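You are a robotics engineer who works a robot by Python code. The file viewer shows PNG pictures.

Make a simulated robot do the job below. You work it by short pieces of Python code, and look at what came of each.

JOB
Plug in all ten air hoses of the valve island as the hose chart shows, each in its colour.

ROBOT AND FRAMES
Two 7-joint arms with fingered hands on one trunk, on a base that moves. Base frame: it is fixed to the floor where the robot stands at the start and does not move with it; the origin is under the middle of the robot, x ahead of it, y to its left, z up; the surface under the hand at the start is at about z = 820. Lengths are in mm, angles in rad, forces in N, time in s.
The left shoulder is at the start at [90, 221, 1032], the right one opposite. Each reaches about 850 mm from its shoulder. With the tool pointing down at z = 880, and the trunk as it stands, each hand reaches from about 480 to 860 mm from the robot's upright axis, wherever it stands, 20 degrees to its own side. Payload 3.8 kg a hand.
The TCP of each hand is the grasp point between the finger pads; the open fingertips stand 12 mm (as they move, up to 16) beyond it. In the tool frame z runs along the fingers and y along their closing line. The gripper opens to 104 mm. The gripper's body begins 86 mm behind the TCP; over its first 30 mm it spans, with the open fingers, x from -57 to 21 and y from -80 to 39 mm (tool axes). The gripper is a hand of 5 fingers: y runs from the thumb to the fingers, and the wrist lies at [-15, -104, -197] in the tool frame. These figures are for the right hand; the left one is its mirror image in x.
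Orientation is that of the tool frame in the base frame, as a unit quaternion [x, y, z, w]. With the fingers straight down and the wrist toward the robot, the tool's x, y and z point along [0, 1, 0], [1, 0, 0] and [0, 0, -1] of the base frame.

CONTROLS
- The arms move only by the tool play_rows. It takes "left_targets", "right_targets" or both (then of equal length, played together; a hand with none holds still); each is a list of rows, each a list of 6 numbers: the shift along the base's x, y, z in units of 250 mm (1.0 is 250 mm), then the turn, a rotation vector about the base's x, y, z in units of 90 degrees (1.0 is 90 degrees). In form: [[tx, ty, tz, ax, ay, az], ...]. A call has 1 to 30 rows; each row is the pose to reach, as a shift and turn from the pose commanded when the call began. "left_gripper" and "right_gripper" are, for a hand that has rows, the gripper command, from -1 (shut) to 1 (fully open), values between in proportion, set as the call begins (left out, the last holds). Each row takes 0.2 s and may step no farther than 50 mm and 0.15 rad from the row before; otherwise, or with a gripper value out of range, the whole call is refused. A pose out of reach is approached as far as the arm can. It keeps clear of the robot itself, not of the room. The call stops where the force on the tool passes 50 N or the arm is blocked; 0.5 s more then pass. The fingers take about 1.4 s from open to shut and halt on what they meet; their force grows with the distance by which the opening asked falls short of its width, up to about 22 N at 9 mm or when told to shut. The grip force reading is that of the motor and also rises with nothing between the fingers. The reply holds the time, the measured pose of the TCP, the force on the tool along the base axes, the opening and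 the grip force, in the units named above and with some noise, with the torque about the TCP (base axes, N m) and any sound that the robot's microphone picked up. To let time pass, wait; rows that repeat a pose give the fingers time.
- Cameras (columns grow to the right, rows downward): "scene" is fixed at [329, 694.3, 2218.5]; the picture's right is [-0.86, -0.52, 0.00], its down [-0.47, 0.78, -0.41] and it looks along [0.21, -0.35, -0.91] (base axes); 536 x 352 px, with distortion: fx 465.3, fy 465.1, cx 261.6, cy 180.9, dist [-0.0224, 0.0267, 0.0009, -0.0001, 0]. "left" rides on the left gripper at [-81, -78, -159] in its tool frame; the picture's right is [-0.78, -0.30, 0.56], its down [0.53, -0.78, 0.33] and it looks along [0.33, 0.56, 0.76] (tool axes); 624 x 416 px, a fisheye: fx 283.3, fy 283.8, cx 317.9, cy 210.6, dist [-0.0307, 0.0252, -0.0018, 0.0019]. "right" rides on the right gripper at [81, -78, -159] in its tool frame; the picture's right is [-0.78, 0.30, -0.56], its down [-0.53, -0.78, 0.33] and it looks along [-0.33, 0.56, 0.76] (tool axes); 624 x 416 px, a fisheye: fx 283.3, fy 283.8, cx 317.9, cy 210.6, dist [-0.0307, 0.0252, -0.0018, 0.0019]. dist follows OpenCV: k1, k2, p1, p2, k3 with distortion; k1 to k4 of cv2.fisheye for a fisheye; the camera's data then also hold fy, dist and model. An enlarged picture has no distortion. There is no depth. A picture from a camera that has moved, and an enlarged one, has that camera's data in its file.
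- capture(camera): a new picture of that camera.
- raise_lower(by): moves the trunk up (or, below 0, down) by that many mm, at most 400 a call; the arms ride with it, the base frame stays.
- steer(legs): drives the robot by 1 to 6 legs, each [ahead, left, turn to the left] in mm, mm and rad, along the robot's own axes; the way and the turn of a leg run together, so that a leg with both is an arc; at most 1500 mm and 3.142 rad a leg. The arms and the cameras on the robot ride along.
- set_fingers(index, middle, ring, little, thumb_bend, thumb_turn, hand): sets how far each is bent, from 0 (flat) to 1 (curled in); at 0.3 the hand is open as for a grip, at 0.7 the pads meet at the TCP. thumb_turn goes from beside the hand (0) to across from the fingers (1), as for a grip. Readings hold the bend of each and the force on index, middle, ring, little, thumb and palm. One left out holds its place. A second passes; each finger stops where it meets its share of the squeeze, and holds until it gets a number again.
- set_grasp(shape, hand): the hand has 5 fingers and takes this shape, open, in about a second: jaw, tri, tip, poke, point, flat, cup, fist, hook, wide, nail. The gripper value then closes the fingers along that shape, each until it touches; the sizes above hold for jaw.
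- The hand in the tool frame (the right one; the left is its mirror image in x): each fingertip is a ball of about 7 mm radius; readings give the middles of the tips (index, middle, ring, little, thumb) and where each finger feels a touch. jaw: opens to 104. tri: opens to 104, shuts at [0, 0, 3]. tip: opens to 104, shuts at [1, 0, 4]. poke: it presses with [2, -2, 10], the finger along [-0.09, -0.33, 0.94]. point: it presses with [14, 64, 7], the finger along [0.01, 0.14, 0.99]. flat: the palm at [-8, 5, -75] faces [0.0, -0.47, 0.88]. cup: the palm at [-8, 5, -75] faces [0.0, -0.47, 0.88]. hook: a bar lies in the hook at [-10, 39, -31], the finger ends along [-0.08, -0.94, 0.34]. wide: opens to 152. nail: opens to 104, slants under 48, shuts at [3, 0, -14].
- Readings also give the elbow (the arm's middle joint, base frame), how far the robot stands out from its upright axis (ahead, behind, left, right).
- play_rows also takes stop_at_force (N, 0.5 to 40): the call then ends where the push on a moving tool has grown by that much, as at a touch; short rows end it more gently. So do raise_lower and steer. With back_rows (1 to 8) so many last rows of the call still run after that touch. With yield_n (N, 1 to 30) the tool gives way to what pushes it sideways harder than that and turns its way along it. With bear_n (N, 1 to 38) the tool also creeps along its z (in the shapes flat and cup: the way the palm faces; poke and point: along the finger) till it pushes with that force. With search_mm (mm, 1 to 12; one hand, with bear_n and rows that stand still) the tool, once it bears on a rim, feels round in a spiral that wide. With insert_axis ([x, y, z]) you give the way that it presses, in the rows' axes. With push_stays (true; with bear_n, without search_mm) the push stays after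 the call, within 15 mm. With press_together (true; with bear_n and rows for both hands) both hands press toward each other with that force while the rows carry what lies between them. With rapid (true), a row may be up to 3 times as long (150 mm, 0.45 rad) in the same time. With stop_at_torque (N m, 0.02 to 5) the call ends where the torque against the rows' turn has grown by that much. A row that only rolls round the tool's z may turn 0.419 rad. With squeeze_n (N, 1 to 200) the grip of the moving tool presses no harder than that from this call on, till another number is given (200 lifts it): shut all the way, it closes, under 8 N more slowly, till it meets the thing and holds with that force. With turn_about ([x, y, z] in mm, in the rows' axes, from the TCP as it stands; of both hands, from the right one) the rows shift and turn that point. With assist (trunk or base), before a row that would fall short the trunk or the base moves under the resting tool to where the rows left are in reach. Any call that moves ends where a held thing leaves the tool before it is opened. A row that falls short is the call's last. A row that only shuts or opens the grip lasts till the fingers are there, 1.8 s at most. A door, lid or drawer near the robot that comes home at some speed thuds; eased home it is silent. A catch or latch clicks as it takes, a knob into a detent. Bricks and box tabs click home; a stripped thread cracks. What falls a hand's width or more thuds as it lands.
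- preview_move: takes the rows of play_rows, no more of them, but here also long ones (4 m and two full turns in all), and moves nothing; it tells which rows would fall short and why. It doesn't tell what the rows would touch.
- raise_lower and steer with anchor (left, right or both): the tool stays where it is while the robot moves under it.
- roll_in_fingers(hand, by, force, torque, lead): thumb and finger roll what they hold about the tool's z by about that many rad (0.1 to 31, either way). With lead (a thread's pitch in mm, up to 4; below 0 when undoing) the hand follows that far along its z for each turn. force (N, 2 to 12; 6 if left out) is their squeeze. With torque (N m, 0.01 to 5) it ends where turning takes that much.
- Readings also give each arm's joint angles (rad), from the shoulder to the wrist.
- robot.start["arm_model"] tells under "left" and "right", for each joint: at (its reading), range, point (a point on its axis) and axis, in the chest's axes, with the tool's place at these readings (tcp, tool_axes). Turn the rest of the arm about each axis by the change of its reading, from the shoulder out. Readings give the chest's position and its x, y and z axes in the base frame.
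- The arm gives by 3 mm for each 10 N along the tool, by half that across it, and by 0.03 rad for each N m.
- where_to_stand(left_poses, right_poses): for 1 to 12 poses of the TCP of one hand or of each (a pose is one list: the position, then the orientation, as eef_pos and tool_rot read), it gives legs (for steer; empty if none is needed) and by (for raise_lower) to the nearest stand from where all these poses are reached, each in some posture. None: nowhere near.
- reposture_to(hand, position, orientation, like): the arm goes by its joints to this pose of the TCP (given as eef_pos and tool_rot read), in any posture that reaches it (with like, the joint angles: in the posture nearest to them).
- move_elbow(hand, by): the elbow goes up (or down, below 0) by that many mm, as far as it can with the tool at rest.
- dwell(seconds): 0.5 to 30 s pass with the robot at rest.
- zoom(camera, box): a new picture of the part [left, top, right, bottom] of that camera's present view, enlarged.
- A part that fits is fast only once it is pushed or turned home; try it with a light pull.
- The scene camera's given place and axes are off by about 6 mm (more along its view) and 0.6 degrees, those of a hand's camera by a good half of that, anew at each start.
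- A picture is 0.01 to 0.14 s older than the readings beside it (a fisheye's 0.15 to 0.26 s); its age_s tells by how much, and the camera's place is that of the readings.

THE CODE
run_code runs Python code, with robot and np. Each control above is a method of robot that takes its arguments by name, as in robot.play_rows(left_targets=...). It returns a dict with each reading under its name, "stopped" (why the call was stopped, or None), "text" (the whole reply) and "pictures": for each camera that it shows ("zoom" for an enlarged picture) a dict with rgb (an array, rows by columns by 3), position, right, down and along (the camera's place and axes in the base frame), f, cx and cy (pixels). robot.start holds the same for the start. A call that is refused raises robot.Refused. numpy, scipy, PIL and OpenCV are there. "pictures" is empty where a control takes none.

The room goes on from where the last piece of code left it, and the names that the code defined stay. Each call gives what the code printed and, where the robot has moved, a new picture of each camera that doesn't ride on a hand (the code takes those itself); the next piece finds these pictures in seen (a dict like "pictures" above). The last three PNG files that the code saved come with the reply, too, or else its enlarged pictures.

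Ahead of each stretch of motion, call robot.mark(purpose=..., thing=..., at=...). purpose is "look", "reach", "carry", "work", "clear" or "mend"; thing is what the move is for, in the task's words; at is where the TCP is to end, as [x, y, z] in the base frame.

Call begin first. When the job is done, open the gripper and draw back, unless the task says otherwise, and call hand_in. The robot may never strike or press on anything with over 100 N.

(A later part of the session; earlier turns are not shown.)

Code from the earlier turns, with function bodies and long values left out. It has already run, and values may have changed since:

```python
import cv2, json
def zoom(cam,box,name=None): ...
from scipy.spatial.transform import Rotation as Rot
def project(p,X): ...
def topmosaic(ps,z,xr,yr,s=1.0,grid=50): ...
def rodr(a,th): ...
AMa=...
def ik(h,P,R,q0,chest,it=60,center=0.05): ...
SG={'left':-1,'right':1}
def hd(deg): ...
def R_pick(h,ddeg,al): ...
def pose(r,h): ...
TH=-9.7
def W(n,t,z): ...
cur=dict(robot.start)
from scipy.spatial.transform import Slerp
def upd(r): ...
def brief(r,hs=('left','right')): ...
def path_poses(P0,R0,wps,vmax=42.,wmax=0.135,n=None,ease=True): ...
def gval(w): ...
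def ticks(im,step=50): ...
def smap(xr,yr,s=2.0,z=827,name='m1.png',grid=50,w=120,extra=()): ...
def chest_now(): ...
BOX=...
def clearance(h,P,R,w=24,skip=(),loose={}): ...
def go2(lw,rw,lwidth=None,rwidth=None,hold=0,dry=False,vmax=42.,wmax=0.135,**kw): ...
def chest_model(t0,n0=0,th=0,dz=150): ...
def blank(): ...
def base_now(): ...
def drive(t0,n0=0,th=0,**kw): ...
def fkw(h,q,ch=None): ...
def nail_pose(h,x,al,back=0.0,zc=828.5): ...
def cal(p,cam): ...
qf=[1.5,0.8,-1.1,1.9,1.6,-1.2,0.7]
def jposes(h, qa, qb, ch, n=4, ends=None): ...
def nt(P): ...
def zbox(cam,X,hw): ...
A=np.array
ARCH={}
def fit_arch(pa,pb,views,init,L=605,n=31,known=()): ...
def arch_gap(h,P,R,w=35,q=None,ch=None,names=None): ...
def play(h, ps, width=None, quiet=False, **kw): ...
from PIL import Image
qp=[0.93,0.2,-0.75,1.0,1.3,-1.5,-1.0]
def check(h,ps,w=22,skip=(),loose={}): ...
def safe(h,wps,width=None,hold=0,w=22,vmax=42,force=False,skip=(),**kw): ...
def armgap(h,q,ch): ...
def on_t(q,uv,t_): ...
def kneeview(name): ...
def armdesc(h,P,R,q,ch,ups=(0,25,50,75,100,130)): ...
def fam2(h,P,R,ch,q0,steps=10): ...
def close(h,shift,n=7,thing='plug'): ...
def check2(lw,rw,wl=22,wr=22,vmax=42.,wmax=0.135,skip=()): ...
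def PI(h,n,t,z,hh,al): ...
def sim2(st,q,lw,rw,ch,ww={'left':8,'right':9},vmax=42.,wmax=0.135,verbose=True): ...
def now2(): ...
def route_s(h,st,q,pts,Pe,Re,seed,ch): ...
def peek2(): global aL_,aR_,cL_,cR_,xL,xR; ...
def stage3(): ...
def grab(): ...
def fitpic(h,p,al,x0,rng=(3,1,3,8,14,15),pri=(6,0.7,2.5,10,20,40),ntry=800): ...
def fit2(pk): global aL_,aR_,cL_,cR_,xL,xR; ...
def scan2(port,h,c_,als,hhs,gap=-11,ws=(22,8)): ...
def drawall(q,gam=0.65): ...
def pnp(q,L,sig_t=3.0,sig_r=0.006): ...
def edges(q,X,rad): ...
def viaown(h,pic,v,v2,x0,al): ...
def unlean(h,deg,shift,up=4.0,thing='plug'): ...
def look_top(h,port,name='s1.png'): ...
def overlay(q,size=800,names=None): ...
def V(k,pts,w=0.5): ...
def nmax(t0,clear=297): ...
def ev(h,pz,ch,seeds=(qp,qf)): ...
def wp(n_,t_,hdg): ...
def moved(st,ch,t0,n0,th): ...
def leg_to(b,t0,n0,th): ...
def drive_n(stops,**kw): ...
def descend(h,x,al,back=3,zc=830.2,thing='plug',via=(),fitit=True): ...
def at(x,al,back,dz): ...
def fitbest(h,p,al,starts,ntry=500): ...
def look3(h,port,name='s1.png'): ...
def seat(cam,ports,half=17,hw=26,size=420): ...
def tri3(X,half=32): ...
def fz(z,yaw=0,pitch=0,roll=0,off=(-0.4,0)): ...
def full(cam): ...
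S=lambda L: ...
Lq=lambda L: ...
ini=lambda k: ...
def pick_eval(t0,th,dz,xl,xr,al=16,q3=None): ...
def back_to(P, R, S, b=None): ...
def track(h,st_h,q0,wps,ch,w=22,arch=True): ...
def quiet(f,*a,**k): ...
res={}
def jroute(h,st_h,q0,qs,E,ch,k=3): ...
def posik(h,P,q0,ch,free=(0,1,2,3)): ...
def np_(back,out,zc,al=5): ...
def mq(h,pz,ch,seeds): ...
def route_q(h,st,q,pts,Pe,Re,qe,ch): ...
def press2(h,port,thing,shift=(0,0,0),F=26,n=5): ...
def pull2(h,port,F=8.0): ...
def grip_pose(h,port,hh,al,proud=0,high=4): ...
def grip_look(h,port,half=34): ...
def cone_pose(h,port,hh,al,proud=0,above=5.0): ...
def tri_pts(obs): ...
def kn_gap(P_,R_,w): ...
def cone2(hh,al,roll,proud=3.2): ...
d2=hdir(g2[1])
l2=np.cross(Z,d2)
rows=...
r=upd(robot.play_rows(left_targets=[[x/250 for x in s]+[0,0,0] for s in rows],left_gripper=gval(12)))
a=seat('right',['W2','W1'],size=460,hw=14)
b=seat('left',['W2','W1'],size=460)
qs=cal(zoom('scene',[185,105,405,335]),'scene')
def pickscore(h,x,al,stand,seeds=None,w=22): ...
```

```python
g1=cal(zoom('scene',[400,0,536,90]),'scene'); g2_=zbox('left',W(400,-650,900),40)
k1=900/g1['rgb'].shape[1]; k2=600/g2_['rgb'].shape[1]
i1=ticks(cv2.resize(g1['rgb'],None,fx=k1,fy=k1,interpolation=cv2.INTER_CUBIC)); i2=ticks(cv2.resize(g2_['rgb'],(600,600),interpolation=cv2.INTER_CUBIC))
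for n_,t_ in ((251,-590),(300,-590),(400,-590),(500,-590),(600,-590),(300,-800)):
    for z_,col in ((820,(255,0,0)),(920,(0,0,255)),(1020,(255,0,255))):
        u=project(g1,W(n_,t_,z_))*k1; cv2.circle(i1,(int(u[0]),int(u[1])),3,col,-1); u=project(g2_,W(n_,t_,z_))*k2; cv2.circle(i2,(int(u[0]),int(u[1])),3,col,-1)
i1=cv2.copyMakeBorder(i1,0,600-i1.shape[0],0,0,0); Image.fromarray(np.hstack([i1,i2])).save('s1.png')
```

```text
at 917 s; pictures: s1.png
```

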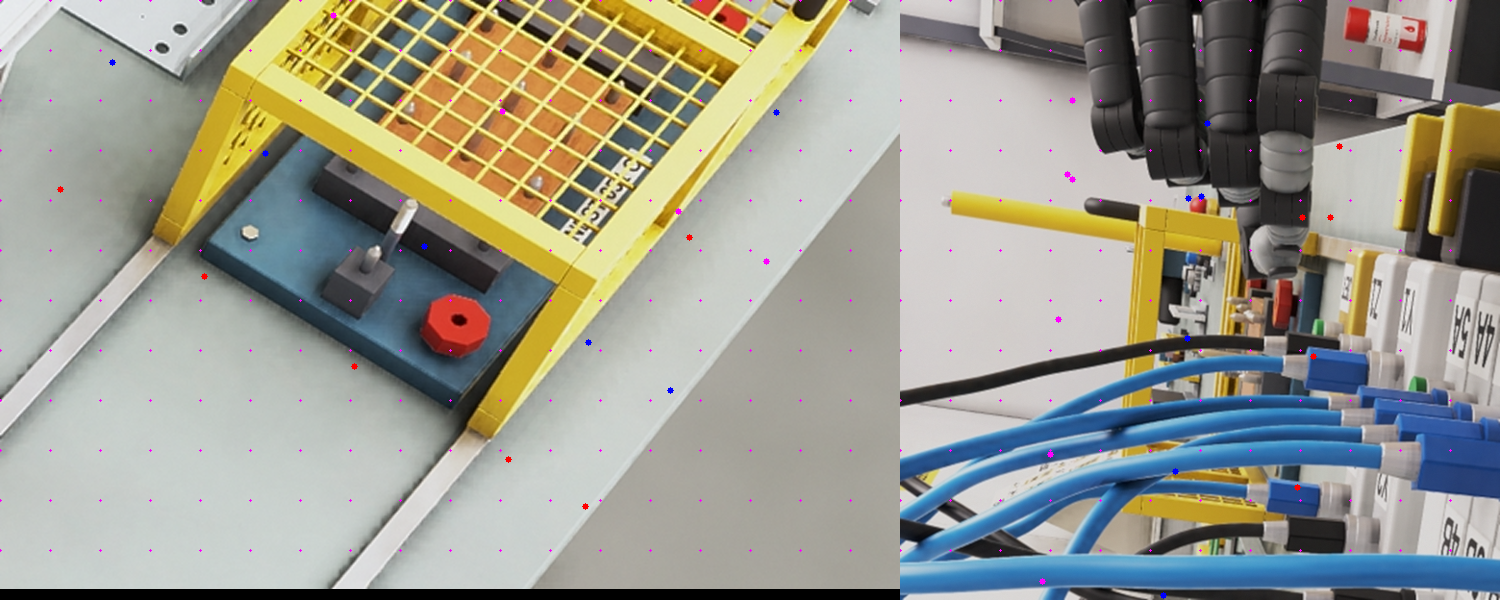

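```python
BOX['cage']=(315,535,-850,-595,820,968)
def hose_pose(h,n_,t_,z_,d_,al=0,roll=0):
    R_=R_pick(h,d_+TH,al); R_=rodr(hd(d_+TH),np.radians(roll))@R_
    return W(n_,t_,z_)-R_@A([SG[h]*2.0,-1,-14.5]),R_
P_,R_=hose_pose('left',800,-130,850,270,0,25); print(nt(P_+R_@A([15,-104,-197])), nt(P_))
sgn=1 if nt(P_+R_@A([15,-104,-197]))[0]<680 else -1
keys=[hose_pose('left',489,-133,827,178,5,0),hose_pose('left',540,-130,980,200,0,sgn*15),hose_pose('left',620,-125,1070,262,0,sgn*25),hose_pose('left',750,-125,960,268,0,sgn*25),hose_pose('left',825,-125,850,268,0,sgn*25),
      nail_pose('left',wp(545,-105,180),15,3.5,830.2)]
def evalkeys(h,keys,stand,seed=qp,w=12):
    t0,th,dz=stand; ch_=chest_model(t0,nmax(t0)-3,th,dz); q_=A(seed); out=[]
    for P_,R_ in keys:
        q_,e_,m,_=ik(h,P_,R_,q_,ch_,it=40,center=0.02); g=arch_gap(h,P_,R_,w,q_,ch_)[0]
        out.append('%5.2f/%d%s'%(min(m,q_[3]-0.2) if e_<2 else -e_/100,g[0],g[1]))
    return out,q_,ch_
print([[c_ for c_ in clearance('left',*k_,12) if c_[1]!='table'][0] for k_ in keys])
for stand in [(t0,th,dz) for t0 in (-330,-400,-470) for th in (0,12,24) for dz in (50,100)]:
    o,q_,ch_=evalkeys('left',keys,stand); m,g,qr=pickscore('right',wp(545,-160,178),15,stand)
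    print(stand,o,'R',m,nt(fkw('right',qr,ch_)[2][3]))
blank()
```

```text
[630, -113, 972] [807, -128, 837]
[(26.9, 'frame', 'idx'), (109.5, 'board1', 'curl'), (102.6, 'board5', 'idx'), (61.5, 'board4', 'palm'), (-18.1, 'board0', 'cam'), (54.3, 'frame', 'idx')]
(-330, 0, 50) [' 0.45/-22K4', ' 0.66/11K4', ' 0.56/60K4', ' 1.05/1K4', ' 0.60/23K4', ' 0.42/-27K4'] R 0.14 [338, -453, 1013]
(-330, 0, 100) [' 0.50/-6K4', ' 0.70/29K4', ' 0.59/82K4', ' 0.96/32K4', '-0.02/116B4', ' 0.39/4K4'] R -0.29 [311, -448, 1048]
(-330, 12, 50) [' 0.41/-14K4', ' 0.63/20K4', ' 0.76/80K4', ' 0.72/34K4', '-0.50/87K4', ' 0.42/11K4'] R 0.54 [377, -495, 957]
(-330, 12, 100) [' 0.46/8K4', ' 0.67/38K4', ' 0.79/98K4', ' 0.63/68K4', '-0.79/104B4', '-0.08/67B4'] R 0.45 [353, -473, 1011]
(-330, 24, 50) [' 0.40/7K4', ' 0.63/37K4', ' 0.76/109K4', ' 0.32/89K4', '-1.44/103B4', '-0.30/60B4'] R 0.59 [403, -513, 930]
(-330, 24, 100) [' 0.44/31K4', ' 0.65/57K4', ' 0.73/125K4', '-0.01/149B4', '-1.31/87B4', '-0.63/46B4'] R 0.67 [381, -502, 976]
(-400, 0, 50) [' 0.43/-5K4', ' 0.63/30K4', ' 0.50/88K4', ' 0.98/19K4', ' 0.79/34K4', ' 0.35/-7K4'] R -1.0 [353, -484, 1041]
(-400, 0, 100) [' 0.48/12K4', ' 0.68/47K4', ' 0.52/112K4', ' 1.09/47K4', ' 0.48/84K4', ' 0.38/24B4'] R -0.79 [332, -508, 1042]
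(-400, 12, 50) [' 0.38/2K4', ' 0.58/33K4', ' 0.68/98K4', ' 0.92/44K4', ' 0.23/101K4', ' 0.31/19K4'] R 0.38 [398, -517, 970]
(-400, 12, 100) [' 0.42/22K4', ' 0.61/51K4', ' 0.71/117K4', ' 0.83/75K4', '-0.33/124B4', ' 0.19/63B4'] R 0.28 [371, -492, 1028]
(-400, 24, 50) [' 0.36/19K4', ' 0.57/47K4', ' 0.89/120K4', ' 0.56/85K4', '-0.99/122B4', '-0.18/78B4'] R 0.65 [429, -533, 934]
(-400, 24, 100) [' 0.39/39B4', ' 0.58/66K4', ' 0.92/135K4', ' 0.45/122K4', '-1.17/127B4', '-0.46/78B4'] R 0.63 [405, -523, 982]
(-470, 0, 50) [' 0.40/22K4', ' 0.57/54K4', ' 0.53/167K4', ' 0.36/142B4', '-0.04/121B4', ' 0.21/78B4'] R -2.83 [375, -555, 1070]
(-470, 0, 100) [' 0.44/35B4', ' 0.62/68K4', ' 0.55/143K4', ' 1.08/77K4', ' 0.53/114K4', ' 0.28/49B4'] R -1.73 [347, -580, 1034]
(-470, 12, 50) [' 0.33/26K4', ' 0.51/53K4', ' 0.69/125K4', ' 1.07/70K4', ' 0.35/118B4', ' 0.23/46B4'] R 0.14 [398, -519, 1007]
(-470, 12, 100) [' 0.37/40B4', ' 0.54/69K4', ' 0.72/142K4', ' 0.97/100K4', '-0.37/144B4', '-0.04/78B4'] R -0.17 [365, -505, 1052]
(-470, 24, 50) [' 0.31/38B4', ' 0.49/66K4', ' 0.90/141K4', ' 0.71/107K4', '-1.11/175B4', '-0.28/68B4'] R 0.51 [442, -545, 952]
(-470, 24, 100) [' 0.33/52B4', ' 0.50/82K4', ' 0.94/154K4', ' 0.57/139B4', '-0.81/156B4', '-0.55/78B4'] R 0.43 [415, -532, 1006]
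at 917 s; pictures: b.png
```

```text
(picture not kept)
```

```python
keys=[hose_pose('left',489,-133,827,178,5,0),hose_pose('left',540,-130,980,200,0,sgn*15),hose_pose('left',600,-125,1070,262,0,sgn*25),hose_pose('left',730,-100,960,272,0,sgn*25),hose_pose('left',800,-85,850,275,0,sgn*25),
      nail_pose('left',wp(520,-120,188),15,3.5,830.2)]
print([[c_ for c_ in clearance('left',*k_,12) if c_[1]!='table'][0] for k_ in keys])
for stand in [(-380,8,70),(-400,8,55),(-400,8,80),(-400,12,70),(-420,10,70)]:
    o,q_,ch_=evalkeys('left',keys,stand); m,g,qr=pickscore('right',wp(525,-165,186),15,stand)
    print(stand,round(nmax(stand[0])-3),o,'R',m,nt(fkw('right',qr,ch_)[2][3]))
print(clearance('right',*nail_pose('right',wp(525,-165,186),15,3.5,830.2),22)[:3])
blank()
```

```text
[(26.9, 'frame', 'idx'), (109.5, 'board1', 'curl'), (114.5, 'board4', 'idx'), (83.1, 'board1', 'thumb'), (5.2, 'board0', 'cam'), (40.7, 'frame', 'idx')]
(-380, 8, 70) 15 [' 0.41/1K4', ' 0.62/33K4', ' 0.56/104K4', ' 1.02/38K4', ' 0.55/52K4', ' 0.50/1K4'] R 0.27 [367, -491, 1005]
(-400, 8, 55) 25 [' 0.39/1K4', ' 0.60/32K4', ' 0.53/106K4', ' 1.05/34K4', ' 0.71/38K4', ' 0.48/-1K4'] R 0.25 [382, -505, 992]
(-400, 8, 80) 25 [' 0.41/10K4', ' 0.61/41K4', ' 0.55/115K4', ' 1.06/47K4', ' 0.56/62K4', ' 0.49/10B4'] R 0.19 [366, -489, 1023]
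(-400, 12, 70) 25 [' 0.39/10K4', ' 0.60/40K4', ' 0.60/115K4', ' 0.97/50K4', ' 0.45/72K4', ' 0.47/11B4'] R 0.35 [387, -510, 990]
(-420, 10, 70) 37 [' 0.39/13K4', ' 0.59/43K4', ' 0.54/119K4', ' 1.08/49K4', ' 0.63/60K4', ' 0.46/12B4'] R 0.24 [388, -510, 1003]
[(-2.3, 'frame', 'thumb'), (2.8, 'table', 'idx'), (24.6, 'board0', 'flange')]
at 917 s; pictures: b.png
```

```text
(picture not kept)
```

```python
ARCH['B1']=fit_arch('4A','X1',[(qs,S([(520,280),(505,270),(480,272),(455,270),(432,260),(412,270),(400,305),(393,345),(380,390),(371,430),(366,460)]),1)],[(375,290,990),(400,340,1070),(430,400,1140),(410,470,1080),(380,530,990)])
SG1=(-400,22,12); st,q=now2(); ch=chest_now(); b=base_now()
Le=back_to(W(500,-125,1180),R_pick('left',178+TH,10),SG1); Re=back_to(W(455,-380,1180),R_pick('right',185+TH,15),SG1); print(nt(Le[0]),nt(Re[0]),{h:nt(st[h][0]) for h in st})
qe=ik('left',*Le,qf,ch)[0]; print(qe.round(2)); wl=jposes('left',q['left'],qe,ch,6,(st['left'],Le)); print([nt(p) for p,_ in wl],track('left',st['left'],q['left'],wl,ch))
for c_ in ([(W(400,710,1040),0.3),(W(360,690,1130),0.7)],[(W(420,720,1020),0.4),(W(380,700,1120),0.75)]):
    w_=quiet(route_s,'left',st,q,c_,*Le,qf,ch); print(track('left',st['left'],q['left'],w_,ch))
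qe=ik('right',*Re,qf,ch)[0]; q0=q['right']; print(q0,qe.round(2))
for i,(p1,p2) in enumerate([((320,290,1000),(310,340,1100)),((310,280,990),(300,330,1090))]):
    m1=posik('right',W(*p1),q0+(qe-q0)*0.35,ch); m2=posik('right',W(*p2),q0+(qe-q0)*0.7,ch)
    w2=jroute('right',st['right'],q0,[m1,m2,qe],Re,ch); o=track('right',st['right'],q0,w2,ch); res['right',i]=w2; print(i,m1.round(2),m2.round(2),o[:4],o[4].round(2))
blank()
```

```text
4A X1 cost 10 [[367, 269, 918], [381, 282, 975], [398, 316, 1021], [418, 352, 1065], [436, 380, 1115], [425, 427, 1146], [396, 478, 1136], [381, 518, 1094], [372, 538, 1038], [370, 544, 978], [369, 544, 918]]
[363, 634, 1180] [266, 393, 1180] {'left': [436, 699, 955], 'right': [335, 264, 938]}
[ 1.71  0.54 -1.54  0.88  2.26 -1.75 -1.31]
[[571, 712, 1071], [637, 777, 1136], [636, 815, 1128], [579, 781, 1098], [481, 699, 1108], [363, 634, 1180]] (np.float64(-101.07363587119634), (48, 'K1', 'idx', 0), np.float64(0.4913309372520882), 26, array([ 1.87514046,  0.39072096, -2.56563   ,  0.76562696,  0.19430813,
        0.06013063,  1.38152926]))
(0.14, (49, 'B2', 'idx', 0), 0.26, 25, array([ 1.52827799,  0.50089483, -1.1370131 ,  0.87694668,  1.95540317,
       -1.87157884, -1.23149583]))
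(0.15, (48, 'B2', 'idx', 0), 0.32, 25, array([ 1.5483063 ,  0.50850415, -1.18483762,  0.87693845,  1.99246597,
       -1.85585402, -1.2384988 ]))
[ 0.023  0.892 -0.499  1.651 -0.382  0.536 -0.326] [ 1.49  0.74 -1.25  1.62  2.05 -1.4  -0.48]
0 [ 0.36  1.21 -0.84  2.09  0.47 -0.14 -0.38] [ 1.02  1.11 -1.03  2.11  1.32 -0.82 -0.43] (0.41, (44, 'B1', 'thumb', 0), 0.4, 16) [ 1.71  0.77 -1.54  1.62  2.22 -1.27 -0.56]
1 [ 0.35  1.25 -0.85  2.1   0.47 -0.14 -0.38] [ 1.01  1.15 -1.04  2.13  1.32 -0.82 -0.43] (0.38, (46, 'B1', 'thumb', 0), 0.4, 16) [ 1.7   0.77 -1.52  1.62  2.21 -1.28 -0.55]
at 917 s; pictures: b.png
```

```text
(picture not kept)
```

```python
print(AMa['left'][5].round(2).tolist())
lw=quiet(route_s,'left',st,q,[(W(420,720,1020),0.4),(W(385,700,1120),0.75)],*Le,qf,ch); rw=res['right',0]
check2(lw,rw,wl=14,wr=22); blank()
```

```text
[[-1.15, 2.97], [-0.4, 2.57], [-2.57, 2.57], [0.03, 2.51], [-2.86, 2.86], [-2.01, 2.01], [-3.0, 3.0]]
25 rows; hands (157, 'idx', 'idx', 24)
  left margin 0.09 fixed [(53.0, 'hW2', 'idx', 0), (58.9, 'knob', 'thumb', 0)] arches [(50, 'B2', 'idx', [381, 626, 967], 0), (51, 'K1', 'idx', [441, 639, 946], 0), (120, 'B1', 'idx', [371, 540, 1024], 8)]
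  right margin 0.41 fixed [(43.4, 'h4A', 'thumb', 0), (44.8, 'P4A', 'thumb', 0)] arches [(42, 'B1', 'thumb', [371, 272, 940], 0), (49, 'B4', 'idx', [374, 295, 943], 0), (64, 'B3', 'idx', [401, 359, 1055], 11)]
25 rows: ['every row is in reach']
at 917 s; pictures: scene, b.png
```

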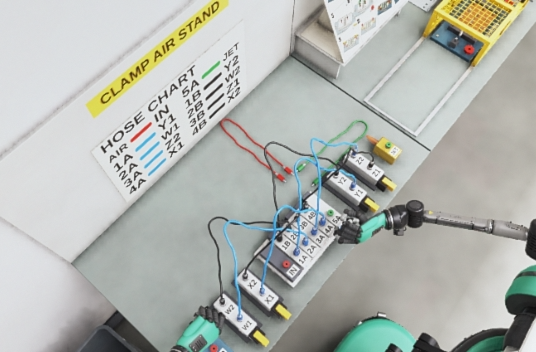

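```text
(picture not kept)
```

```python
ch_=chest_model(-400,22,12,70)
for nm,sd in (('std',qp),('flip',[0.93,0.2,-0.75,1.0,1.3-np.pi,1.5,-1+np.pi])):
    q_=A(sd)
    for k_ in keys:
        q_,e_,m,_=ik('left',*k_,q_,ch_,it=40,center=0.02); print(nm,round(e_),round(m,2),q_.round(2))
w_=[(W(420,705,1030),Slerp([0,1],Rot.from_matrix([st['left'][1],Le[1]]))(0.3).as_matrix()),Le]
print(track('left',st['left'],q['left'],w_,ch)); blank()
```

```text
std 0 0.39 [ 1.1   0.67 -0.83  1.39  1.66 -1.62 -1.24]
std 0 0.59 [ 1.23  0.77 -0.7   1.47  1.84 -1.41 -0.9 ]
std 0 0.61 [ 1.36  0.89 -0.84  1.9   0.91 -1.09  0.55]
std 0 0.96 [ 1.35  0.56 -0.99  1.33  0.61 -0.84  0.59]
std 0 0.57 [ 1.39  0.22 -1.08  0.6   0.63 -0.44  0.46]
std 0 0.46 [ 1.39  0.62 -1.21  1.05  1.93 -1.55 -1.19]
flip 0 0.4 [ 1.1   0.68 -0.84  1.39 -1.47  1.61  1.9 ]
flip 0 0.61 [ 1.25  0.79 -0.74  1.47 -1.27  1.39  2.24]
flip 0 0.0 [ 0.95  0.03 -0.01  1.9  -2.81  1.59  3.  ]
flip 51 0.0 [ 1.01  0.02 -0.11  1.34 -2.86  1.06  3.  ]
flip 28 0.0 [ 1.22 -0.01 -0.17  0.61 -2.86  0.54  3.  ]
flip 0 0.27 [ 1.18  0.49 -0.75  1.05 -1.57  1.74  1.99]
(0.29, (57, 'B2', 'idx', 0), 0.21, 9, array([ 1.76836996,  0.53449386, -1.68294224,  0.87574036, -0.77339544,
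        1.71486707,  1.80154148]))
at 917 s; pictures: b.png
```

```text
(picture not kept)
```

```python
robot.mark(purpose='reach',thing='bend of the green hose',at=[float(v) for v in keys[0][0]])
r=go2(lw,rw,lwidth=22,rwidth=22)
st1,q1=now2(); ch=chest_now(); print(cur['trunk travel left (down, up)'],nt(cur['left_elbow']),nt(cur['right_elbow']))
for s in np.linspace(0,1,11):
    s2,c2=moved(st1,ch,463-s*863,-162+s*184-23*4*s*(1-s),12*s)
    print(round(s,2),[ (nt(s2[h][0]),arch_gap(h,*s2[h],22,q1[h],c2)[0][:3]) for h in s2])
blank()
```

```text
t 922.7 stopped None
  left pos [465.5, 562.4, 1179.9] F [-0.2, 0.3, 0.0] w 21.7 ff [0.0, 0.0, 0.1, 0.0, 0.0, 0.1] q [1.44, 0.45, -0.91, 0.88, 1.78, -1.96, -1.2]
  right pos [329.2, 343.9, 1180.6] F [0.7, -0.4, 0.2] w 23.2 ff [0.0, 0.0, 0.1, 0.0, 0.0, 0.1] q [1.68, 0.77, -1.48, 1.62, 2.19, -1.3, -0.54]
  > left joints allow a turn about the tool's z of: [0.175, -3.665]
  > right joints allow a turn about the tool's z of: [3.491, -1.222]
  > stops so far: 3
[-368.0, 88.0] [128, 785, 1275] [85, 55, 1319]
0.0 [([364, 632, 1180], (122, 'B1', 'idx')), ([266, 394, 1181], (106, 'K2', 'curl'))]
0.1 [([371, 556, 1180], (72, 'B1', 'idx')), ([277, 316, 1181], (112, 'K2', 'curl'))]
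0.2 [([379, 481, 1180], (48, 'B1', 'idx')), ([291, 239, 1181], (96, 'K4', 'curl'))]
0.3 [([388, 405, 1180], (42, 'B1', 'thumb')), ([305, 162, 1181], (64, 'K4', 'curl'))]
0.4 [([400, 330, 1180], (53, 'K2', 'thumb')), ([322, 84, 1181], (71, 'K4', 'curl'))]
0.5 [([413, 254, 1180], (67, 'K4', 'idx')), ([340, 7, 1181], (114, 'K4', 'curl'))]
0.6 [([427, 178, 1180], (38, 'K4', 'idx')), ([360, -70, 1181], (168, 'K4', 'idx'))]
0.7 [([443, 103, 1180], (49, 'K4', 'thumb')), ([381, -147, 1181], (233, 'K4', 'idx'))]
0.8 [([461, 27, 1180], (91, 'K4', 'thumb')), ([404, -224, 1181], (304, 'B4', 'idx'))]
0.9 [([480, -49, 1180], (156, 'K4', 'thumb')), ([429, -302, 1181], (364, 'B4', 'idx'))]
1.0 [([502, -126, 1180], (201, 'K4', 'arm')), ([455, -379, 1181], (429, 'B4', 'idx'))]
at 923 s; pictures: scene, b.png
```

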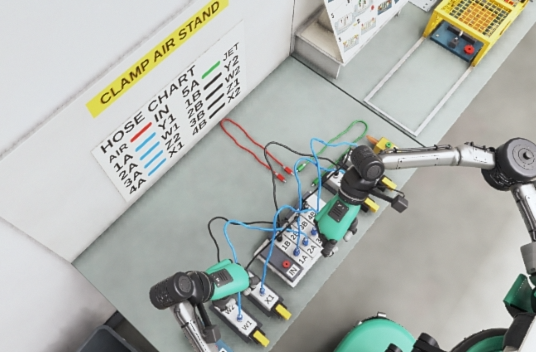

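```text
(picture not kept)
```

```python
r=drive(*SG1); print(nt(cur['left_elbow']),nt(cur['right_elbow']))
pr_=full('right'); pl_=full('left'); Image.fromarray(np.hstack([overlay(pl_,900),overlay(pr_,900)])).save('s1.png')
```

```text
t 927.6 stopped None
  left pos [472.6, -207.2, 1179.5] F [-0.3, -0.8, -0.9] w 21.7 ff [0.0, 0.0, 0.0, 0.0, 0.0, 0.0] q [1.44, 0.45, -0.91, 0.88, 1.77, -1.96, -1.2]
  right pos [385.8, -450.8, 1179.5] F [-0.4, 0.4, -0.1] w 23.2 ff [0.1, 0.0, 0.0, 0.0, 0.1, 0.1] q [1.67, 0.78, -1.48, 1.63, 2.19, -1.3, -0.54]
  > stops so far: 3
base n,t,th 24.9 -405.2 12.22
[237, -24, 1273] [352, -745, 1317]
at 928 s; pictures: scene, s1.png
```

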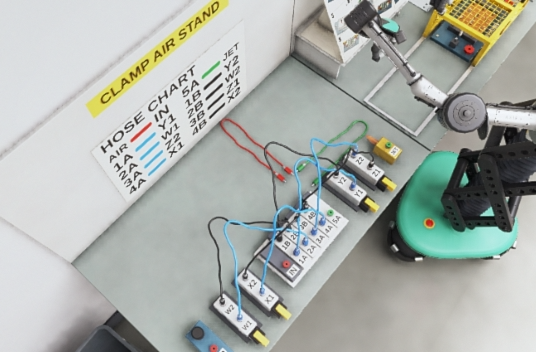

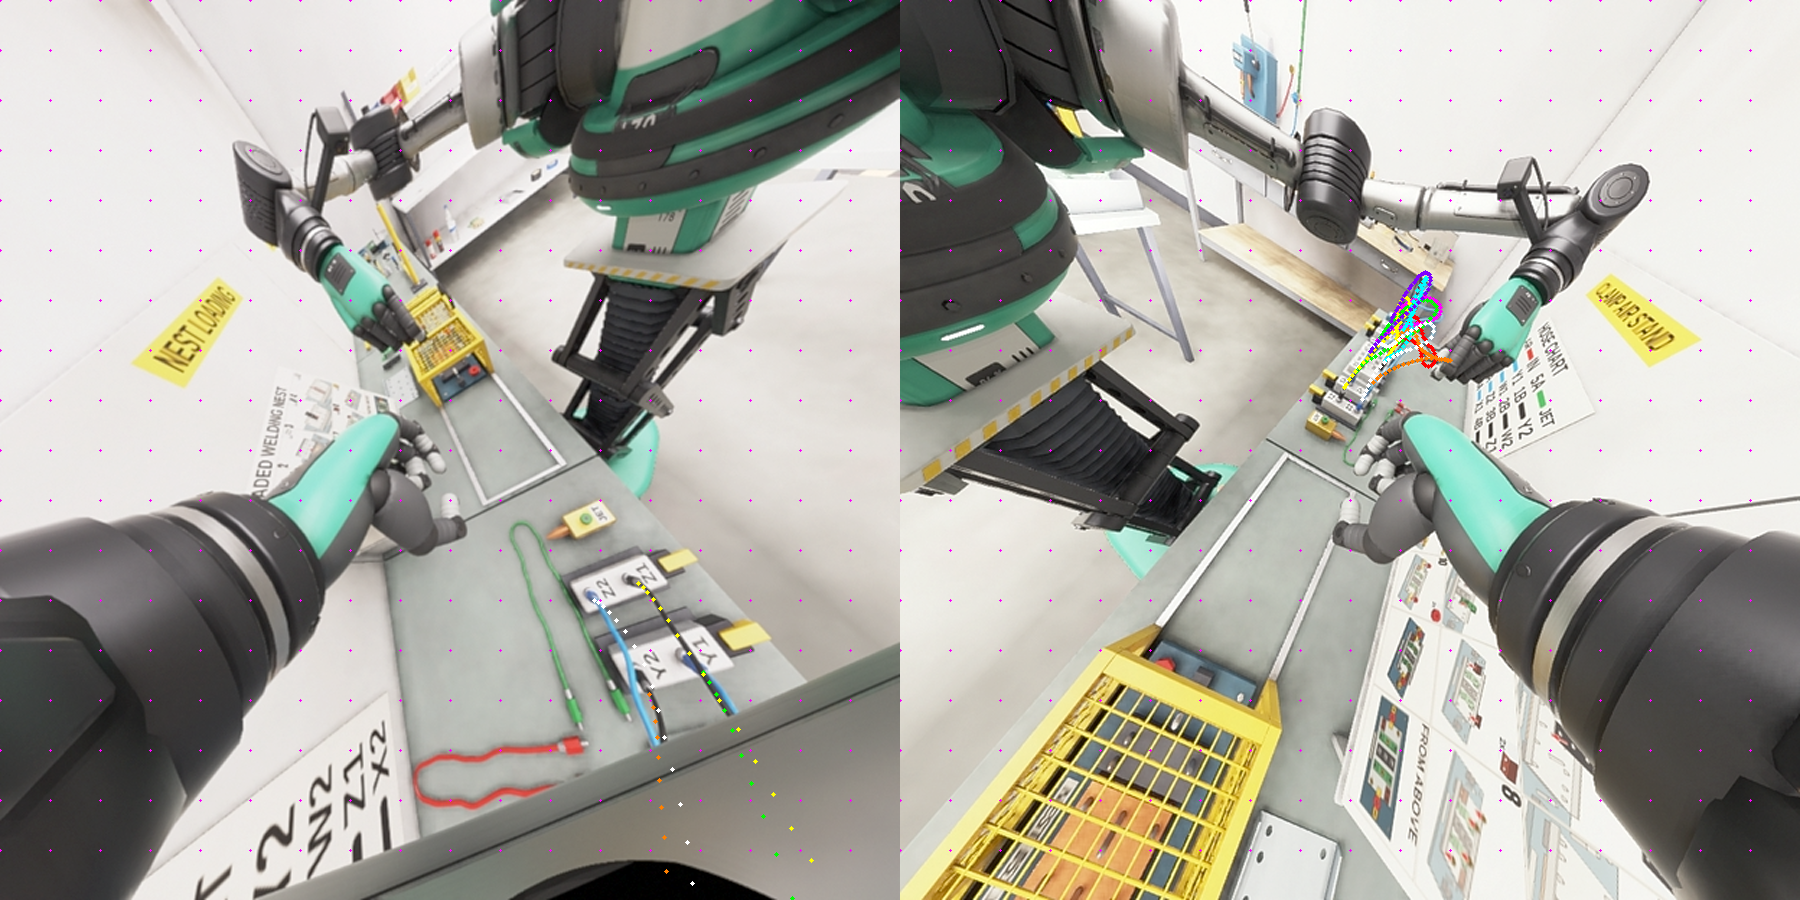

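```python
kl=624/900
top=tri_pts([(pl_,(378*kl,203*kl)),(g2_,(52/k2,203/k2))]); print('post top',nt(top))
st,q=now2(); ch2=chest_model(-405.2,24.9,12.2,70)
for h in st:
    P_,R_=st[h]; q2,e_,m,_=ik(h,P_-[0,0,166],R_,q[h],ch2,it=30,center=0.0); print(h,q2.round(2),round(e_),round(m,2),nt(fkw(h,q2,ch2)[2][3]),arch_gap(h,P_-[0,0,166],R_,22,q2,ch2)[:1],clearance(h,P_-[0,0,166],R_,22)[:2])
blank()
```

```text
post top [336, -1593, 1181]
left [ 1.51  0.59 -0.8   1.22  1.84 -1.97 -0.99] 0 0.04 [258, 19, 1064] [(78, 'K4', 'arm', [385, 66, 1017])] [(142.5, 'board2', 'curl'), (142.8, 'board1', 'curl')]
right [ 1.84  0.87 -1.4   1.83  2.18 -1.3  -0.41] 0 0.68 [384, -763, 1129] [(363, 'B4', 'idx', [426, 26, 955])] [(163.6, 'board2', 'palm'), (164.1, 'board0', 'curl')]
at 928 s; pictures: b.png
```

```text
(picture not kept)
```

```python
robot.mark(purpose='reach',thing='bend of the green hose',at=[float(v) for v in keys[0][0]])
r=upd(robot.raise_lower(by=-166)); brief(r); print(cur['trunk travel left (down, up)'],nt(cur['left_elbow']),nt(cur['right_elbow']))
hv=hose_pose('left',489,-133,852,178,5,0)
r=safe('left',[hv],hold=1)
p_=zbox('left',W(489,-120,823),70); P,R=pose(cur,'left')
im=topmosaic([p_],823,(400,520),(-270,-130),5,grid=20)
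for i in (0,4):
    X_=P+R@A(cur['left_fingertips'][i]); cv2.circle(im,(int((-130-X_[1])*5),int((520-X_[0])*5)),35,(255,0,0),1)
Image.fromarray(np.hstack([im,cv2.resize(p_['rgb'],(600,600))])).save('s1.png')
```

```text
t 930.3 stopped None
  left pos [471.4, -206.0, 1015.0] F [-0.4, 0.7, 0.2] w 21.7 ff [0.1, 0.0, 0.1, 0.1, 0.1, 0.0] q [1.42, 0.53, -0.7, 1.2, 1.74, -2.01, -1.01]
  right pos [384.2, -448.6, 1015.4] F [0.7, 1.0, -0.1] w 23.2 ff [0.0, 0.0, 0.1, 0.0, 0.0, 0.1] q [1.3, 0.68, -0.78, 1.82, 1.82, -1.61, -0.28]
  > stops so far: 3
[-201.0, 255.0] [257, 8, 1061] [386, -722, 1037]
other (153, 'idx', 'idx', 0) | fixed [(24.5, 'table', 'idx', 5), (40.0, 'frame', 'idx', 5), (41.3, 'nozzle', 'thumb', 5)] | arches [(24, 'K4', 'arm', [376, 43, 988], 5), (30, 'B4', 'arm', [423, 40, 989], 5)] | 7 rows every row is in reach
t 931.8 stopped None
  left pos [460.6, -214.2, 835.5] F [-0.1, 0.5, 0.1] w 21.7 ff [0.1, 0.1, 0.0, 0.0, 0.1, 0.1] q [1.13, 0.68, -0.88, 1.36, 1.7, -1.62, -1.24]
  > left joints allow a turn about the tool's z of: [1.745, -4.014]
  > stops so far: 3
at 932 s; pictures: scene, s1.png
```

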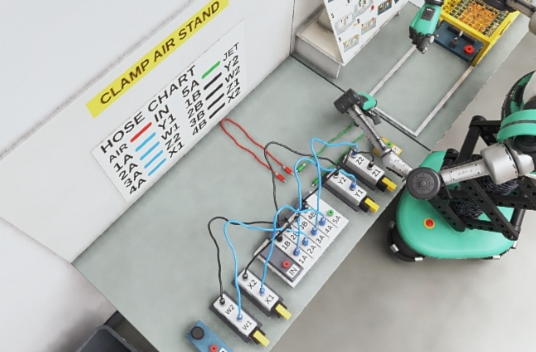

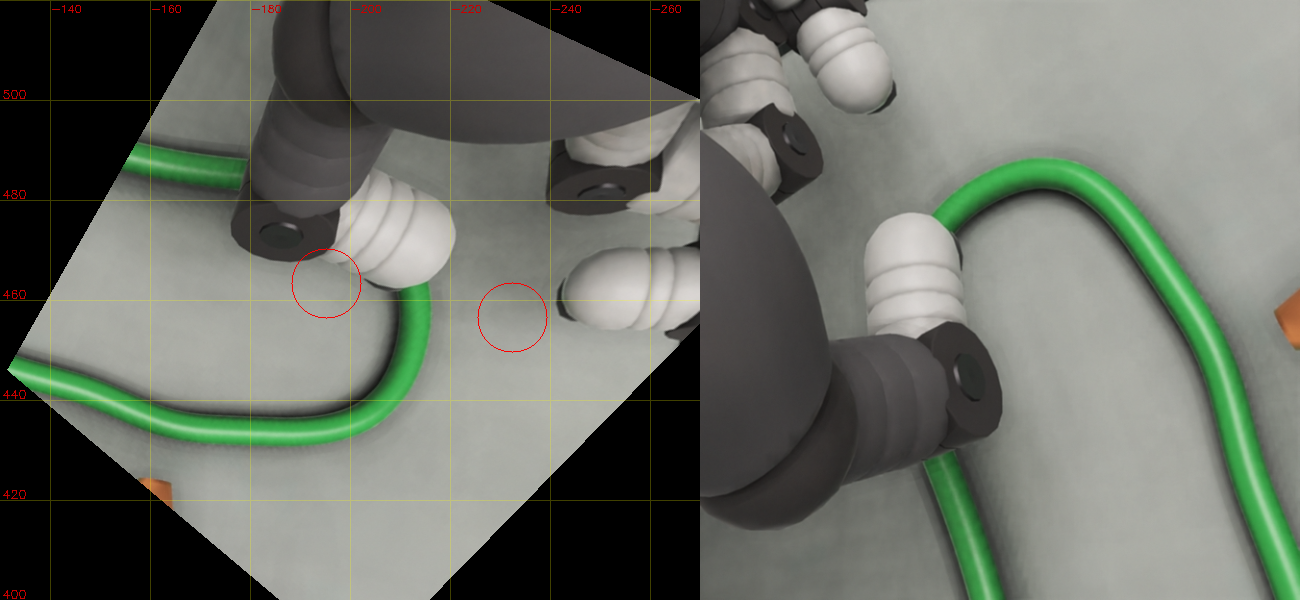

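```python
pk=hose_pose('left',488,-132.5,826,178,3,0); P,R=pose(cur,'left')
ps=path_poses(P,R,[(pk[0]+[0,0,8],pk[1])],vmax=10,ease=False)+[(pk[0]+[0,0,z],pk[1]) for z in (4,1,-1)]
r=play('left',ps,stop_at_force=3)
r=upd(robot.play_rows(left_targets=[[0,0,0,0,0,0]]*7,left_gripper=-1,bear_n=3,insert_axis=[0,0,-1])); brief(r,['left'])
Image.fromarray(grab()['left']['rgb']).save('s1.png')
```

```text
t 934.0 stopped stopped in row 5 (left hand): the force on the tool changed by as much as was asked; the commanded pose now lies on the row's line, as far along as the tool got
  left pos [459.7, -214.5, 813.2] F [1.0, -0.6, 0.8] w 22.1 ff [1.2, 0.0, 0.0, 0.0, 0.0, 0.0] q [1.08, 0.69, -0.87, 1.38, 1.68, -1.56, -1.29]
  > left_touch: [[-6.0, 14.5, -7.3], -, -, -, -]
  > left joints allow a turn about the tool's z of: [1.92, -3.84]
  > stops so far: 3
  > stopped in row 5 (left hand): the force on the tool changed by as much as was asked; the commanded pose now lies on the row's line, as far along as the tool got
t 936.3 stopped None
  left pos [460.5, -215.0, 813.5] F [0.3, -0.8, 2.0] w 0.0 ff [1.3, 0.0, 0.0, 0.0, 0.7, 0.0] q [1.08, 0.69, -0.87, 1.38, 1.68, -1.56, -1.29]
  > left_mean force: [0.02, -0.49, 3.5]
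  > left_touch: [[-5.9, 9.2, -5.5], -, -, -, [1.4, -3.8, -6.9]]
  > right_mean force: [-0.15, -0.07, -0.11]
  > left joints allow a turn about the tool's z of: [1.92, -3.84]
  > stops so far: 3
at 936 s; pictures: scene, s1.png
```

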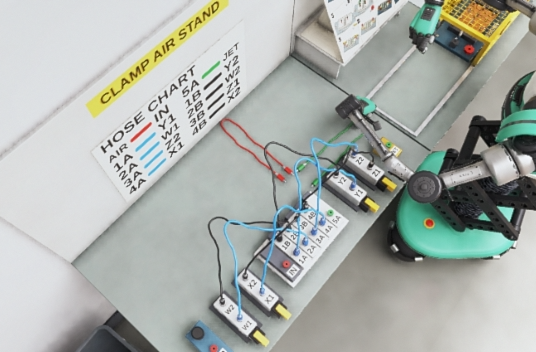

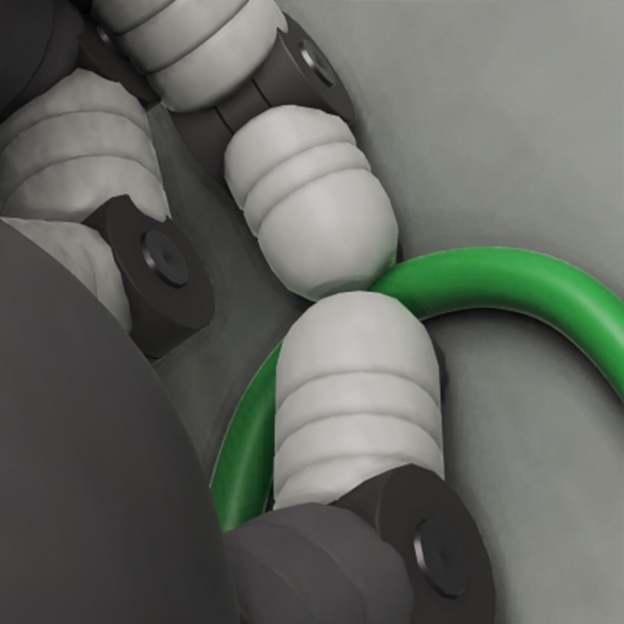

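```python
print(cur['left_finger_force'],cur['left_fingertips'])
robot.mark(purpose='carry',thing='green hose out from under the arches',at=[float(v) for v in keys[4][0]])
r=upd(robot.play_rows(left_targets=[[0,0,z/250,0,0,0] for z in (4,10,18,28)])); brief(r,['left']); print(cur['left_finger_force'])
Image.fromarray(np.hstack([grab()['left']['rgb'],zbox('right',A(cur['left_eef_pos']),40)['rgb']])).save('s1.png')
```

```text
21.8 [[-4.0, 5.6, -13.8], [7.6, -3.9, -53.9], [25.1, -7.0, -60.5], [36.0, -6.7, -67.2], [-3.1, -9.9, -15.1]]
t 937.5 stopped None
  left pos [459.6, -215.2, 841.2] F [-0.1, 0.1, 0.4] w 0.0 ff [0.0, 0.0, 0.0, 0.0, 0.0, 0.0] q [1.11, 0.7, -0.85, 1.42, 1.7, -1.6, -1.25]
  > left joints allow a turn about the tool's z of: [1.92, -3.84]
  > stops so far: 3
21.6
at 938 s; pictures: scene, s1.png
```

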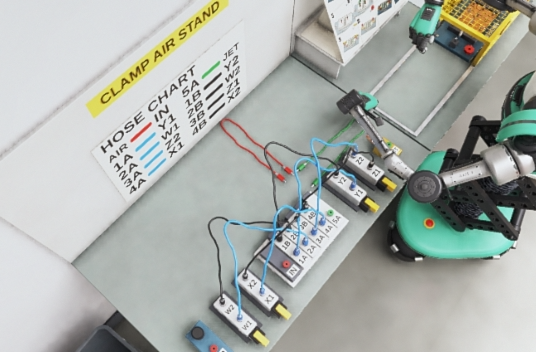

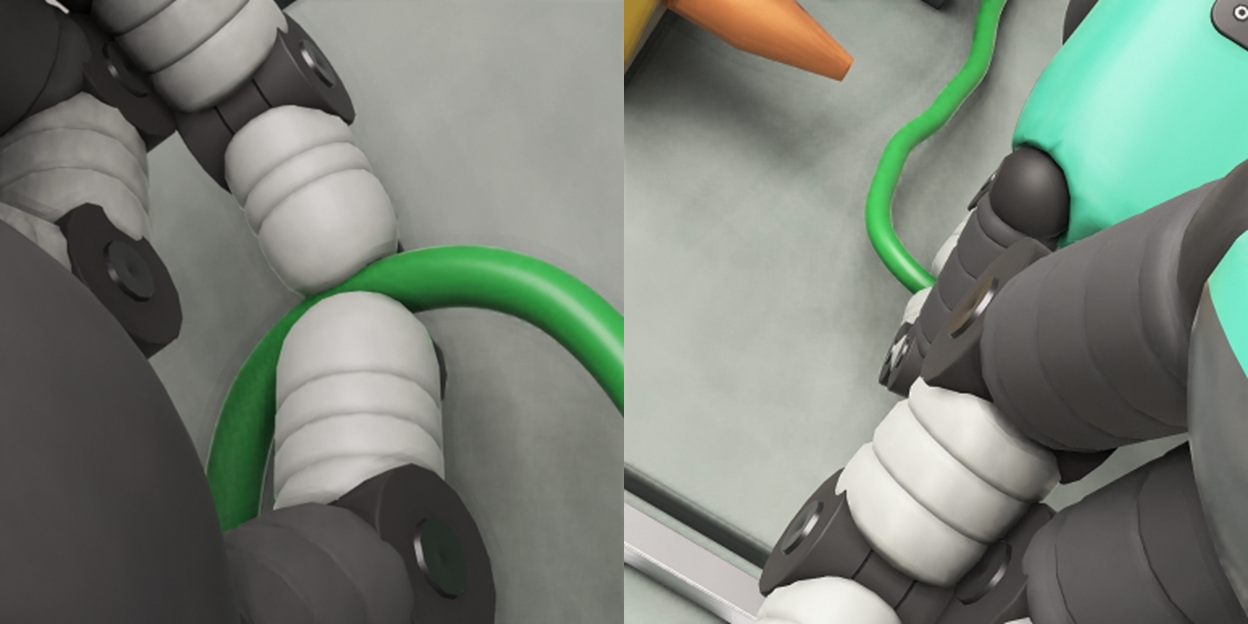

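```python
w_=[hose_pose('left',520,-135,920,182,0,sgn*6),hose_pose('left',575,-135,1005,200,0,sgn*16),hose_pose('left',630,-125,1075,232,0,sgn*25)]
ps=path_poses(*pose(cur,'left'),w_,vmax=28,wmax=0.1)
if check('left',ps,w=4): r=play('left',ps+[ps[-1]]*2)
a=zoom('scene',[270,70,410,200])['rgb']; b_=zbox('right',W(560,-60,930),110)['rgb']
Image.fromarray(np.hstack([cv2.resize(a,(int(a.shape[1]*700/a.shape[0]),700)),cv2.resize(b_,(700,700))])).save('s1.png')
```

```text
other (173, 'idx', 'curl', 4) | fixed [(41.9, 'table', 'idx', 0), (49.4, 'nozzle', 'thumb', 0), (57.4, 'frame', 'idx', 0)] | arches [(27, 'K4', 'arm', [378, 47, 994], 0), (34, 'B4', 'arm', [422, 44, 996], 0)] | 14 rows every row is in reach
t 940.8 stopped None
  left pos [606.7, -232.0, 1060.9] F [1.0, -0.6, 0.3] w 0.0 ff [0.0, 0.1, 0.1, 0.1, 0.1, 0.0] q [1.31, 0.69, -0.66, 1.44, 1.51, -1.09, -0.4]
  > left_mean force: [-0.06, 0.12, -0.31]
  > right_mean force: [0.07, -0.24, -0.26]
  > left joints allow a turn about the tool's z of: [1.047, -3.142]
  > stops so far: 3
at 941 s; pictures: scene, s1.png
```

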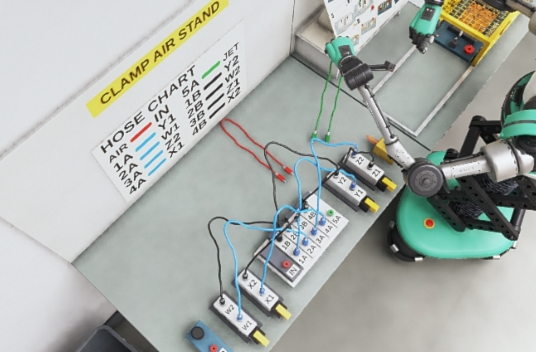

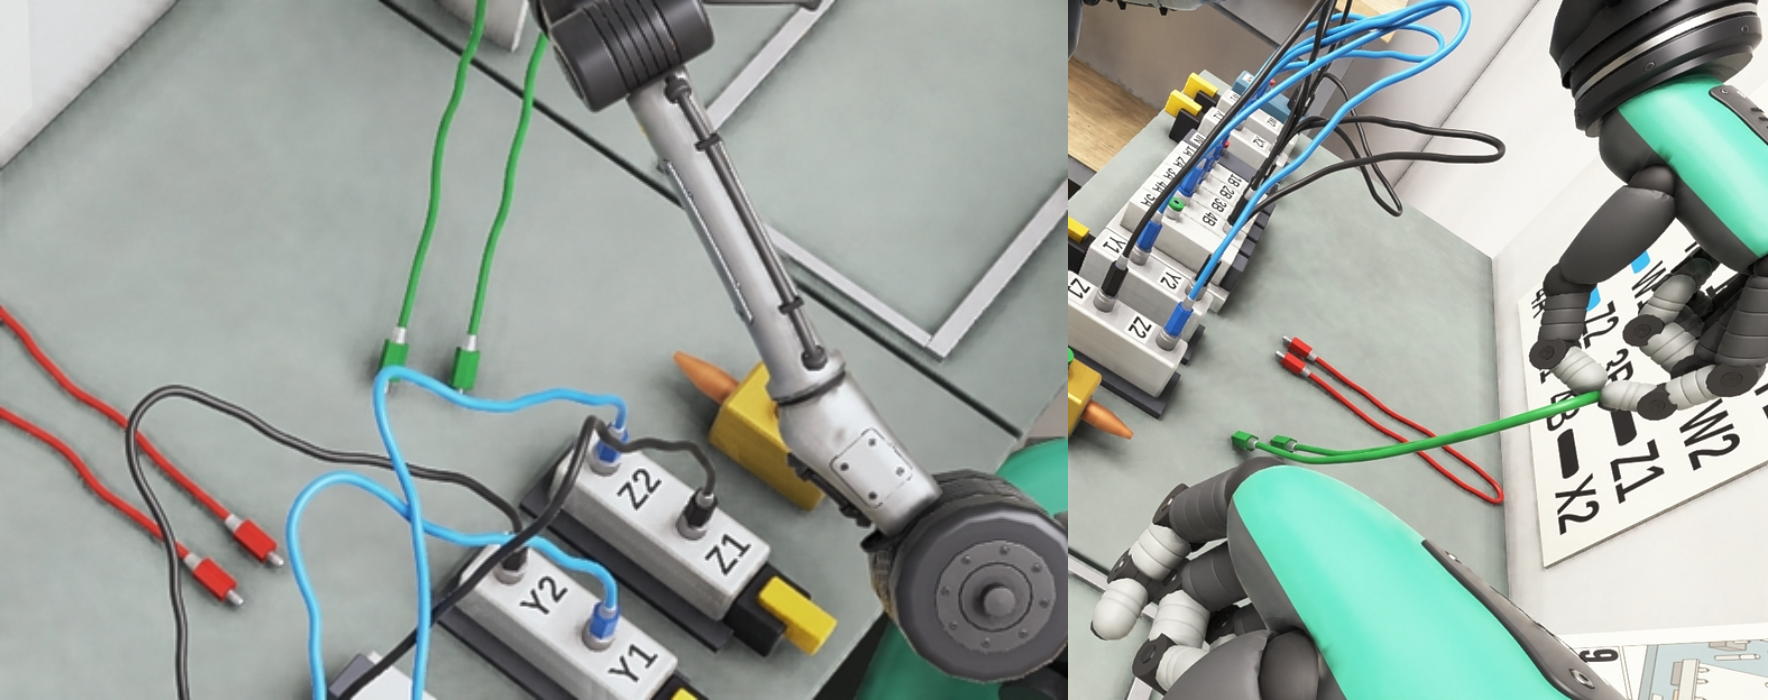

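```python
w_=[hose_pose('left',630,-135,1105,252,0,sgn*25),hose_pose('left',620,-140,1120,276,0,sgn*25)]
ps=path_poses(*pose(cur,'left'),w_,vmax=20,wmax=0.09)
if check('left',ps,w=4): r=play('left',ps+[ps[-1]]*3)
def lay_look():
    a=cal(zoom('scene',[270,60,410,190]),'scene'); b_=zbox('right',W(560,-100,900),90)
    ka=700/a['rgb'].shape[0]; kb=700/b_['rgb'].shape[0]
    ia=cv2.resize(a['rgb'],None,fx=ka,fy=ka,interpolation=cv2.INTER_CUBIC); ib=cv2.resize(b_['rgb'],(700,700))
    for n_ in (500,550,600):
        for t_ in (-50,-100,-150):
            for im_,q_,k_ in ((ia,a,ka),(ib,b_,kb)):
                u=project(q_,W(n_,t_,820))*k_; cv2.circle(im_,(int(u[0]),int(u[1])),3,(255,0,0) if (n_,t_)==(500,-150) else (0,0,255),-1)
    Image.fromarray(np.hstack([ticks(ia),ticks(ib)])).save('s1.png'); return a,ka,ia.shape[1],b_,kb
LL=lay_look()
```

```text
other (143, 'cam', 'palm', 9) | fixed [(96.3, 'board5', 'idx', 0), (97.4, 'board6', 'idx', 0), (98.4, 'board4', 'idx', 0)] | arches [(85, 'K4', 'arm', [387, 71, 1022], 0), (105, 'B4', 'arm', [427, 70, 1022], 0)] | 10 rows every row is in reach
t 943.6 stopped None
  left pos [594.3, -240.8, 1108.6] F [0.5, 0.0, -0.5] w 0.0 ff [0.0, 0.0, 0.0, 0.0, 0.0, 0.0] q [1.44, 0.68, -0.84, 1.81, 0.66, -1.36, 0.74]
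  > left_mean force: [-0.14, 0.31, -0.33]
  > right_mean force: [-0.31, -0.03, 0.25]
  > left joints allow a turn about the tool's z of: [2.443, -2.618]
  > stops so far: 3
at 944 s; pictures: scene, s1.png
```

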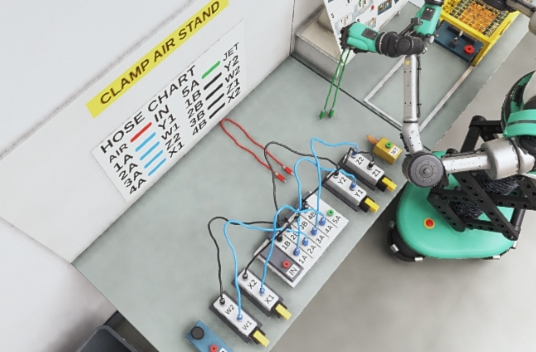

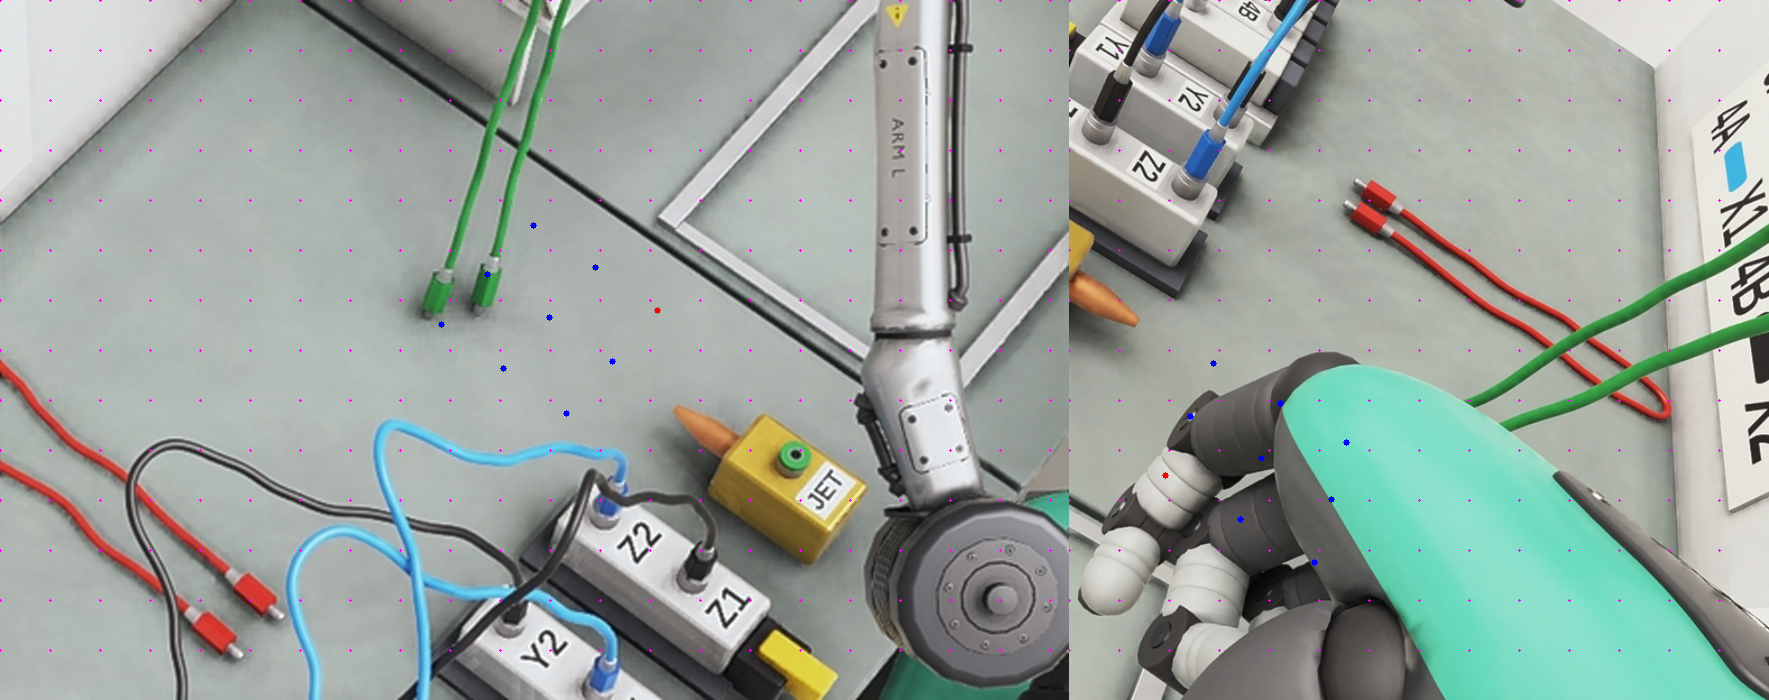

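```python
w_=[hose_pose('left',605,-135,1162,278,0,sgn*25)]
ps=path_poses(*pose(cur,'left'),w_,vmax=10,wmax=0.09)
r=play('left',ps+[ps[-1]]*4); LL=lay_look()
```

```text
t 945.7 stopped None
  left pos [581.7, -234.7, 1149.1] F [0.3, 0.3, -0.2] w 0.0 ff [0.0, 0.0, 0.1, 0.1, 0.0, 0.0] q [1.53, 0.67, -0.83, 1.81, 0.7, -1.46, 0.75]
  > left_mean force: [0.16, -0.06, -0.81]
  > right_mean force: [-0.04, 0.12, -0.05]
  > left joints allow a turn about the tool's z of: [2.269, -2.443]
  > stops so far: 3
at 947 s; pictures: scene, s1.png
```

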